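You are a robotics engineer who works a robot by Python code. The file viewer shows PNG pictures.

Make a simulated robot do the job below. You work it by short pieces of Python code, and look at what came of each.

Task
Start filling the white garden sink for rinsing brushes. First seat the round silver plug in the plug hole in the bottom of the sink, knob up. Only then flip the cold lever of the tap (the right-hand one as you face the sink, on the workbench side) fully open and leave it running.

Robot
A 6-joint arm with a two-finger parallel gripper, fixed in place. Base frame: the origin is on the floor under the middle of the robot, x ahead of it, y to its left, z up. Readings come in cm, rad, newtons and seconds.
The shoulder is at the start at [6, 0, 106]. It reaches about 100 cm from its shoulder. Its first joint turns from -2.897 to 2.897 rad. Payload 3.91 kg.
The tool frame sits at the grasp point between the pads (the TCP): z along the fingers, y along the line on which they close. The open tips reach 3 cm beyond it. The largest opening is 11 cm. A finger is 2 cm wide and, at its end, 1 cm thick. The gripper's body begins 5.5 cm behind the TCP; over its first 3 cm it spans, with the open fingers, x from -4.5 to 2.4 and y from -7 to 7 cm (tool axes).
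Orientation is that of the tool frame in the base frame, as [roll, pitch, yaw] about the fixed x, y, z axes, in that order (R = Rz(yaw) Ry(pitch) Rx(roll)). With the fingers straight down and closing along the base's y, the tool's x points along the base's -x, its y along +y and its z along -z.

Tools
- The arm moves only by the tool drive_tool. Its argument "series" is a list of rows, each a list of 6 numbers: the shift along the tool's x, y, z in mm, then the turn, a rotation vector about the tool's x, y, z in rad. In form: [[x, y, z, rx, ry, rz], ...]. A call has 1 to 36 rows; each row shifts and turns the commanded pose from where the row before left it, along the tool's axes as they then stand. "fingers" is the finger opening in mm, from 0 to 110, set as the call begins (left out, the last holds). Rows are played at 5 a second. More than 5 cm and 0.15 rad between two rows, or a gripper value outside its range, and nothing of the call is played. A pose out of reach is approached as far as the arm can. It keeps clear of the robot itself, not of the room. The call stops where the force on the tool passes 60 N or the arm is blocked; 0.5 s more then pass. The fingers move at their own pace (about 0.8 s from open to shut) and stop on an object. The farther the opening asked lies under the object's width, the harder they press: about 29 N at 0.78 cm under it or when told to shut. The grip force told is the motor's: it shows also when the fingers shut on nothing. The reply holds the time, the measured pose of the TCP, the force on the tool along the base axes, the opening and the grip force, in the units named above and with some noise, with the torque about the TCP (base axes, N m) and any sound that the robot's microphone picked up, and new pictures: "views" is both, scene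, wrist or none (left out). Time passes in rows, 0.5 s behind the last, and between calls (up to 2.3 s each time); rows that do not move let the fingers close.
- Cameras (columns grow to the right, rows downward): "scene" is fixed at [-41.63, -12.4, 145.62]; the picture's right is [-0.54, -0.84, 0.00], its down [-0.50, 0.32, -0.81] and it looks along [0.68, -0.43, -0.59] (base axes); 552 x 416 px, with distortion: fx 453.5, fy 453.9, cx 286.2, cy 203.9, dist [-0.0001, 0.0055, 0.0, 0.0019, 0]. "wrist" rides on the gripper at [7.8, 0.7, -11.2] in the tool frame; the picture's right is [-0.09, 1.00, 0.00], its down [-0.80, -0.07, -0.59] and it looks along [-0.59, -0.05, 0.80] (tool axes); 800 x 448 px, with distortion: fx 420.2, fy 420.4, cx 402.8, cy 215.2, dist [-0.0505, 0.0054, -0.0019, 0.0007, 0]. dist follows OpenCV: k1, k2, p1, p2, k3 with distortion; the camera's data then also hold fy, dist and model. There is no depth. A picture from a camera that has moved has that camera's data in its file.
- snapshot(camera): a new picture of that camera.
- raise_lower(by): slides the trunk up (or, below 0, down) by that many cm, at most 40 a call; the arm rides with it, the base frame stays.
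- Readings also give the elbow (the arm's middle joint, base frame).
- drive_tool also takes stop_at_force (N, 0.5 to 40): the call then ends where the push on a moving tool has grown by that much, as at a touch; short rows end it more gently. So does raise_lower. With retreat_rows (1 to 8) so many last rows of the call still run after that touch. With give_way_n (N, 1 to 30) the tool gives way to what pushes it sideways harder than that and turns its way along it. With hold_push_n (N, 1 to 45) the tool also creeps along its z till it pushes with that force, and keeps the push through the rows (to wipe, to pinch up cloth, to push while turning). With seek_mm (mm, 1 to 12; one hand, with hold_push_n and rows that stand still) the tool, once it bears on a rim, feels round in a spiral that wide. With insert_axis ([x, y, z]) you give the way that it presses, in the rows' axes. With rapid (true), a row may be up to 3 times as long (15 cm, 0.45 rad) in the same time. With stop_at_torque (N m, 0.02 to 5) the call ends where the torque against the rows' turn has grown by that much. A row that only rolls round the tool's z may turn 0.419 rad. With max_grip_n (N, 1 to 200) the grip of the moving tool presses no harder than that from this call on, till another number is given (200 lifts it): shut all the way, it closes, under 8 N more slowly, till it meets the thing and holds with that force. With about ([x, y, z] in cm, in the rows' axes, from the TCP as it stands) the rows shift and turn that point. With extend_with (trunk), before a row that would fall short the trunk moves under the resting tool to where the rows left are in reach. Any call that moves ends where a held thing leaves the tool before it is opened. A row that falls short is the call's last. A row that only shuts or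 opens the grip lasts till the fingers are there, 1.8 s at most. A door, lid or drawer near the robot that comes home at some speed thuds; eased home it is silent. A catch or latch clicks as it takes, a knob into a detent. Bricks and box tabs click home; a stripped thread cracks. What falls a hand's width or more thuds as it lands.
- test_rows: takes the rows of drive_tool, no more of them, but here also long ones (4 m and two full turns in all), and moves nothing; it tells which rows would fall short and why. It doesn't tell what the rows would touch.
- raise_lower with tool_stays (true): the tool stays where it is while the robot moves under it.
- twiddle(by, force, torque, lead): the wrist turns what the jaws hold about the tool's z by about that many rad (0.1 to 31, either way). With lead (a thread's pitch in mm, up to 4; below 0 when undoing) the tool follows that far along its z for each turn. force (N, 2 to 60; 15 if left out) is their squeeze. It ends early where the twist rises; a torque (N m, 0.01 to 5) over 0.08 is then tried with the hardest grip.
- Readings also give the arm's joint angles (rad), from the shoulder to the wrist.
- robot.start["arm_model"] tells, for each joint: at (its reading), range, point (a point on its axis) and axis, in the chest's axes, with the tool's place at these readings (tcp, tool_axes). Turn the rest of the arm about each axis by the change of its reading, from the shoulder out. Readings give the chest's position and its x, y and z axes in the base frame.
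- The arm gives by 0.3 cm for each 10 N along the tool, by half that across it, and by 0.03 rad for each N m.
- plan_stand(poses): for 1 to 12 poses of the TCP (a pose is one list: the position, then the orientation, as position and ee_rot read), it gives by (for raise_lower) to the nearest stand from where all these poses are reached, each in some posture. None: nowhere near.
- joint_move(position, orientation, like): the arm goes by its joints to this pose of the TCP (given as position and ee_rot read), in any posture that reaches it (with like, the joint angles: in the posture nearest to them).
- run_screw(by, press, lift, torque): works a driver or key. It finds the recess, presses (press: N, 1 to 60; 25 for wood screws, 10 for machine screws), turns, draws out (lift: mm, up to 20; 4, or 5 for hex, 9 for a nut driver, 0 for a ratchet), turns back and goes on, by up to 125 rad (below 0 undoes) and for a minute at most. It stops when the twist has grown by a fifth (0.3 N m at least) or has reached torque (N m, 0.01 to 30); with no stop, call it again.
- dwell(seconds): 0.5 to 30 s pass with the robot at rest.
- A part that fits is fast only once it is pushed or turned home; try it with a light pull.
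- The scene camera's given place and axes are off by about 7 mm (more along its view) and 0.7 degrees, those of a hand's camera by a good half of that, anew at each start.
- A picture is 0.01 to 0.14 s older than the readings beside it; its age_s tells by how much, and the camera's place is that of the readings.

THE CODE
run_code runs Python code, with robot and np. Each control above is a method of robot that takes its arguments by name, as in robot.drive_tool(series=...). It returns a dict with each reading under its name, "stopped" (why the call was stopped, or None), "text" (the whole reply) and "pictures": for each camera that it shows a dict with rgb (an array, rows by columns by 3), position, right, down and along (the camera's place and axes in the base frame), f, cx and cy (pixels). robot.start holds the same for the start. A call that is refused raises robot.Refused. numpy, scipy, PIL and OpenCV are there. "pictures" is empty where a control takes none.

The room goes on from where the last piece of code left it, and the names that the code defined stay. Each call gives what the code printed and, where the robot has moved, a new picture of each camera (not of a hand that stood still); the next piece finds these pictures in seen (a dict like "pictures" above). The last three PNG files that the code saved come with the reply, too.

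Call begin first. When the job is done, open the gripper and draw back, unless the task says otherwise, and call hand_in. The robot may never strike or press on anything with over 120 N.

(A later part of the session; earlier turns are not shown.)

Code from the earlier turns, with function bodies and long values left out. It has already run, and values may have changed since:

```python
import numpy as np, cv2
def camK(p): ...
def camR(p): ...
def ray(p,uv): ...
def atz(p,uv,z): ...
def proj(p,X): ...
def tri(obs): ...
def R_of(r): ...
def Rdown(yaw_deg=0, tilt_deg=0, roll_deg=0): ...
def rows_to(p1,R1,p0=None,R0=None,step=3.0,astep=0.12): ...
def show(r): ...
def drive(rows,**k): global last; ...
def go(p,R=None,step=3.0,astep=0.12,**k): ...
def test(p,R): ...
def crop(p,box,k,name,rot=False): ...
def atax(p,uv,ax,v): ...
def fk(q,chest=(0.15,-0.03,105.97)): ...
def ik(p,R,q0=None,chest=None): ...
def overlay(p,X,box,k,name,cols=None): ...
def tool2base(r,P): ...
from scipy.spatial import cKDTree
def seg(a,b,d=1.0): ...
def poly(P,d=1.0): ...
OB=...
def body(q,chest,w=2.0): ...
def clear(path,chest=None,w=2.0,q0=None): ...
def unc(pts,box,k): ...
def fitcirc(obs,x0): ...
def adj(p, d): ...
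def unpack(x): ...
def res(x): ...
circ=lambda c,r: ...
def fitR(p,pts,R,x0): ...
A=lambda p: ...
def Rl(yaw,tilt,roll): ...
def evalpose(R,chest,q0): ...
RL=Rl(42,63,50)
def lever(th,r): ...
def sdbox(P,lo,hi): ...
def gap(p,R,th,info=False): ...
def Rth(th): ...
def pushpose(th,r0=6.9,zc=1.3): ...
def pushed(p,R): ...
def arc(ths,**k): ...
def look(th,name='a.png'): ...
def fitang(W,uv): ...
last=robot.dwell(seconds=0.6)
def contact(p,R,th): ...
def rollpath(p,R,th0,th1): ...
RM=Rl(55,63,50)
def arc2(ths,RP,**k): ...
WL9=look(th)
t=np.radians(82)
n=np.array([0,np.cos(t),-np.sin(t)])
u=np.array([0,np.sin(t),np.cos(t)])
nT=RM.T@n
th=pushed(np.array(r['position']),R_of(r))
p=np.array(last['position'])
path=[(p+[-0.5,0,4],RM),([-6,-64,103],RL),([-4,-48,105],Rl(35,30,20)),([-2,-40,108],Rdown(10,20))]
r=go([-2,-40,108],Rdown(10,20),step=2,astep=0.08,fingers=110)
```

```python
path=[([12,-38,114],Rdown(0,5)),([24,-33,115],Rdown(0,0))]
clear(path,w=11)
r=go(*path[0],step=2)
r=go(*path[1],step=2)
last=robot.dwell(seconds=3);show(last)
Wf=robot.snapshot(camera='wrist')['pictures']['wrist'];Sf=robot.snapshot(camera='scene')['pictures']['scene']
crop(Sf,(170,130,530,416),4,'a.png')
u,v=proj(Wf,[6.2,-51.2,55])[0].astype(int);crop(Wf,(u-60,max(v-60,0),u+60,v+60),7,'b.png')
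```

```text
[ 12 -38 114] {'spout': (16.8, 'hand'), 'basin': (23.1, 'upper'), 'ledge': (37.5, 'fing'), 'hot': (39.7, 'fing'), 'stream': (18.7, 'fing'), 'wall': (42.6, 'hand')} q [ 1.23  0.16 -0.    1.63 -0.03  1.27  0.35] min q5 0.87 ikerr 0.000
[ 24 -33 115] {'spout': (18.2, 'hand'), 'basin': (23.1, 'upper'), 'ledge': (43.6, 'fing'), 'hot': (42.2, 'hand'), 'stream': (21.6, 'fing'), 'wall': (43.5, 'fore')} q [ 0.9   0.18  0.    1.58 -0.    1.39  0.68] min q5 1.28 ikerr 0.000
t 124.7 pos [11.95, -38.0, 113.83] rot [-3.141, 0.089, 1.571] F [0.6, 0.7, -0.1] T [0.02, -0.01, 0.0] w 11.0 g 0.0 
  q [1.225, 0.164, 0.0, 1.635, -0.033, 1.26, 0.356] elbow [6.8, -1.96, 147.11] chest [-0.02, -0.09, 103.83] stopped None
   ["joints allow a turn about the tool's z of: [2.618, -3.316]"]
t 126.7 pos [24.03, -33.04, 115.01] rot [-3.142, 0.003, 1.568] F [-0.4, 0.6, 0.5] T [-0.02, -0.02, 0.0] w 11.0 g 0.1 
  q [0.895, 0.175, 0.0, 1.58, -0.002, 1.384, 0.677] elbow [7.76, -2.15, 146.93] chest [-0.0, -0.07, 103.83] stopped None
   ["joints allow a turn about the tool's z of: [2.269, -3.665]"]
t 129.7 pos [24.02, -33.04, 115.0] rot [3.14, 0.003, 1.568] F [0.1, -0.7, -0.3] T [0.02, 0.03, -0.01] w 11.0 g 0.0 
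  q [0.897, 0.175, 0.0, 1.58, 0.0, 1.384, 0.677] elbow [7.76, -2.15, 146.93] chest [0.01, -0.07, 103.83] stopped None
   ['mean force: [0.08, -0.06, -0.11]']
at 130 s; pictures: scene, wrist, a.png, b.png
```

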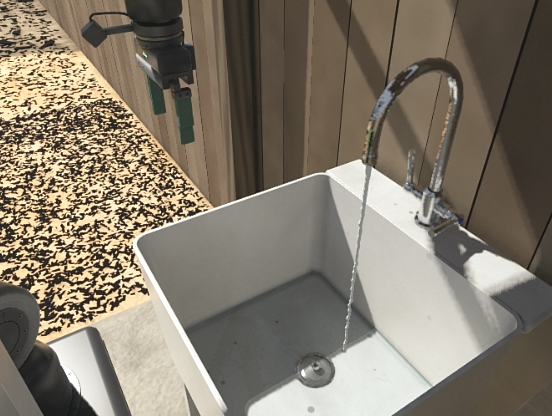

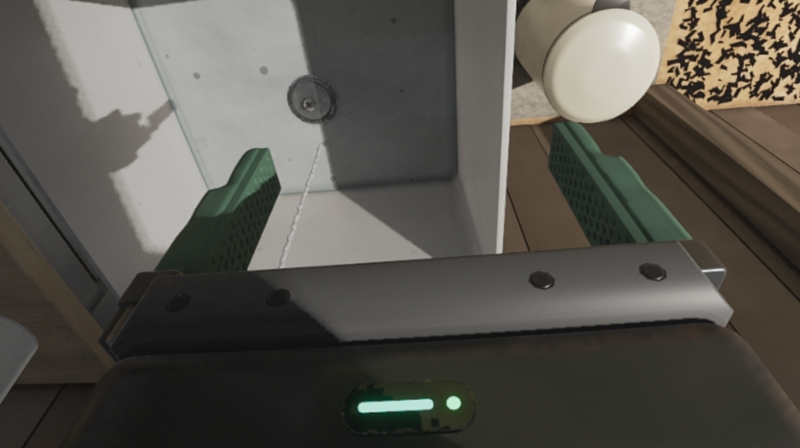

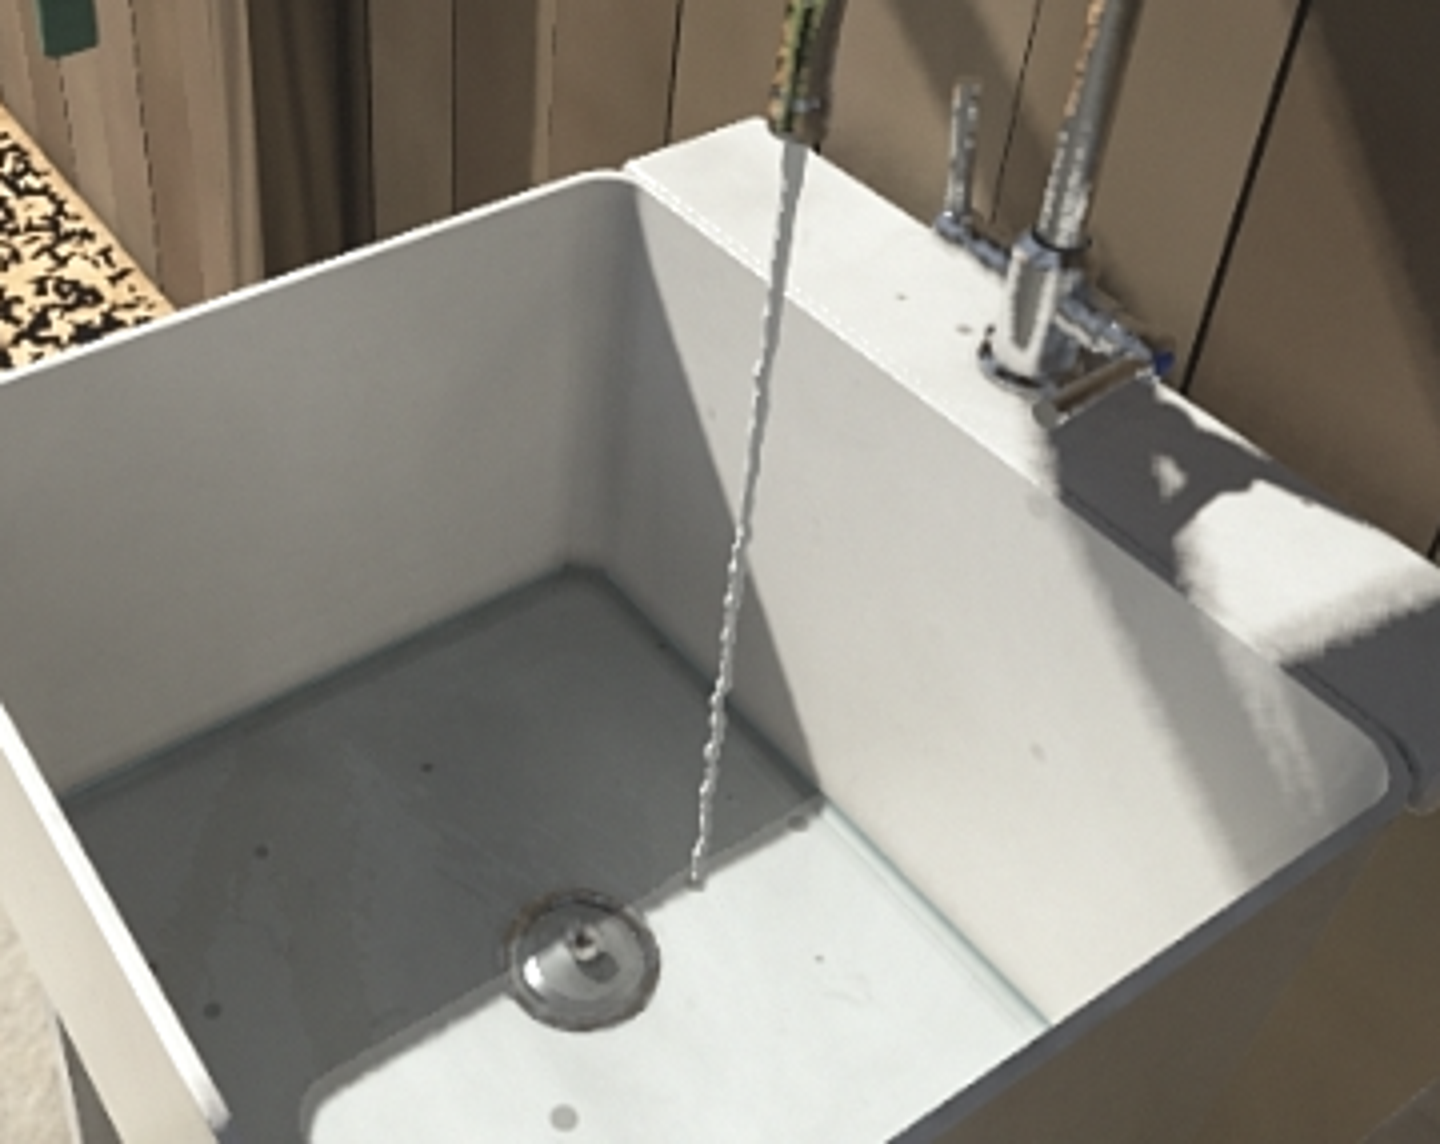

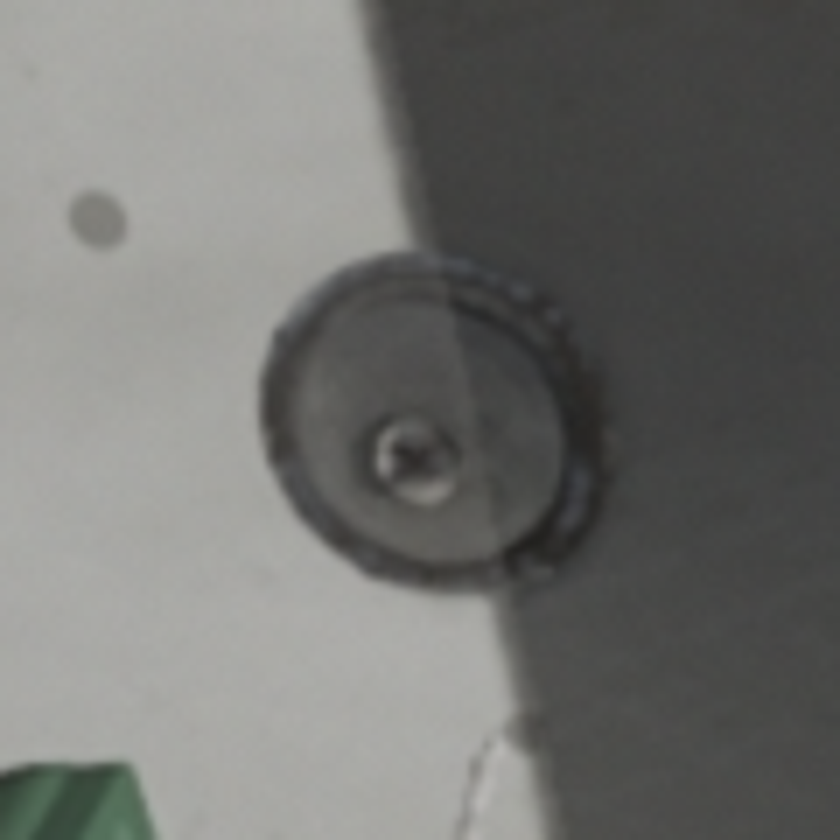

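Request:
hand_in()

```text
Handed in.
```

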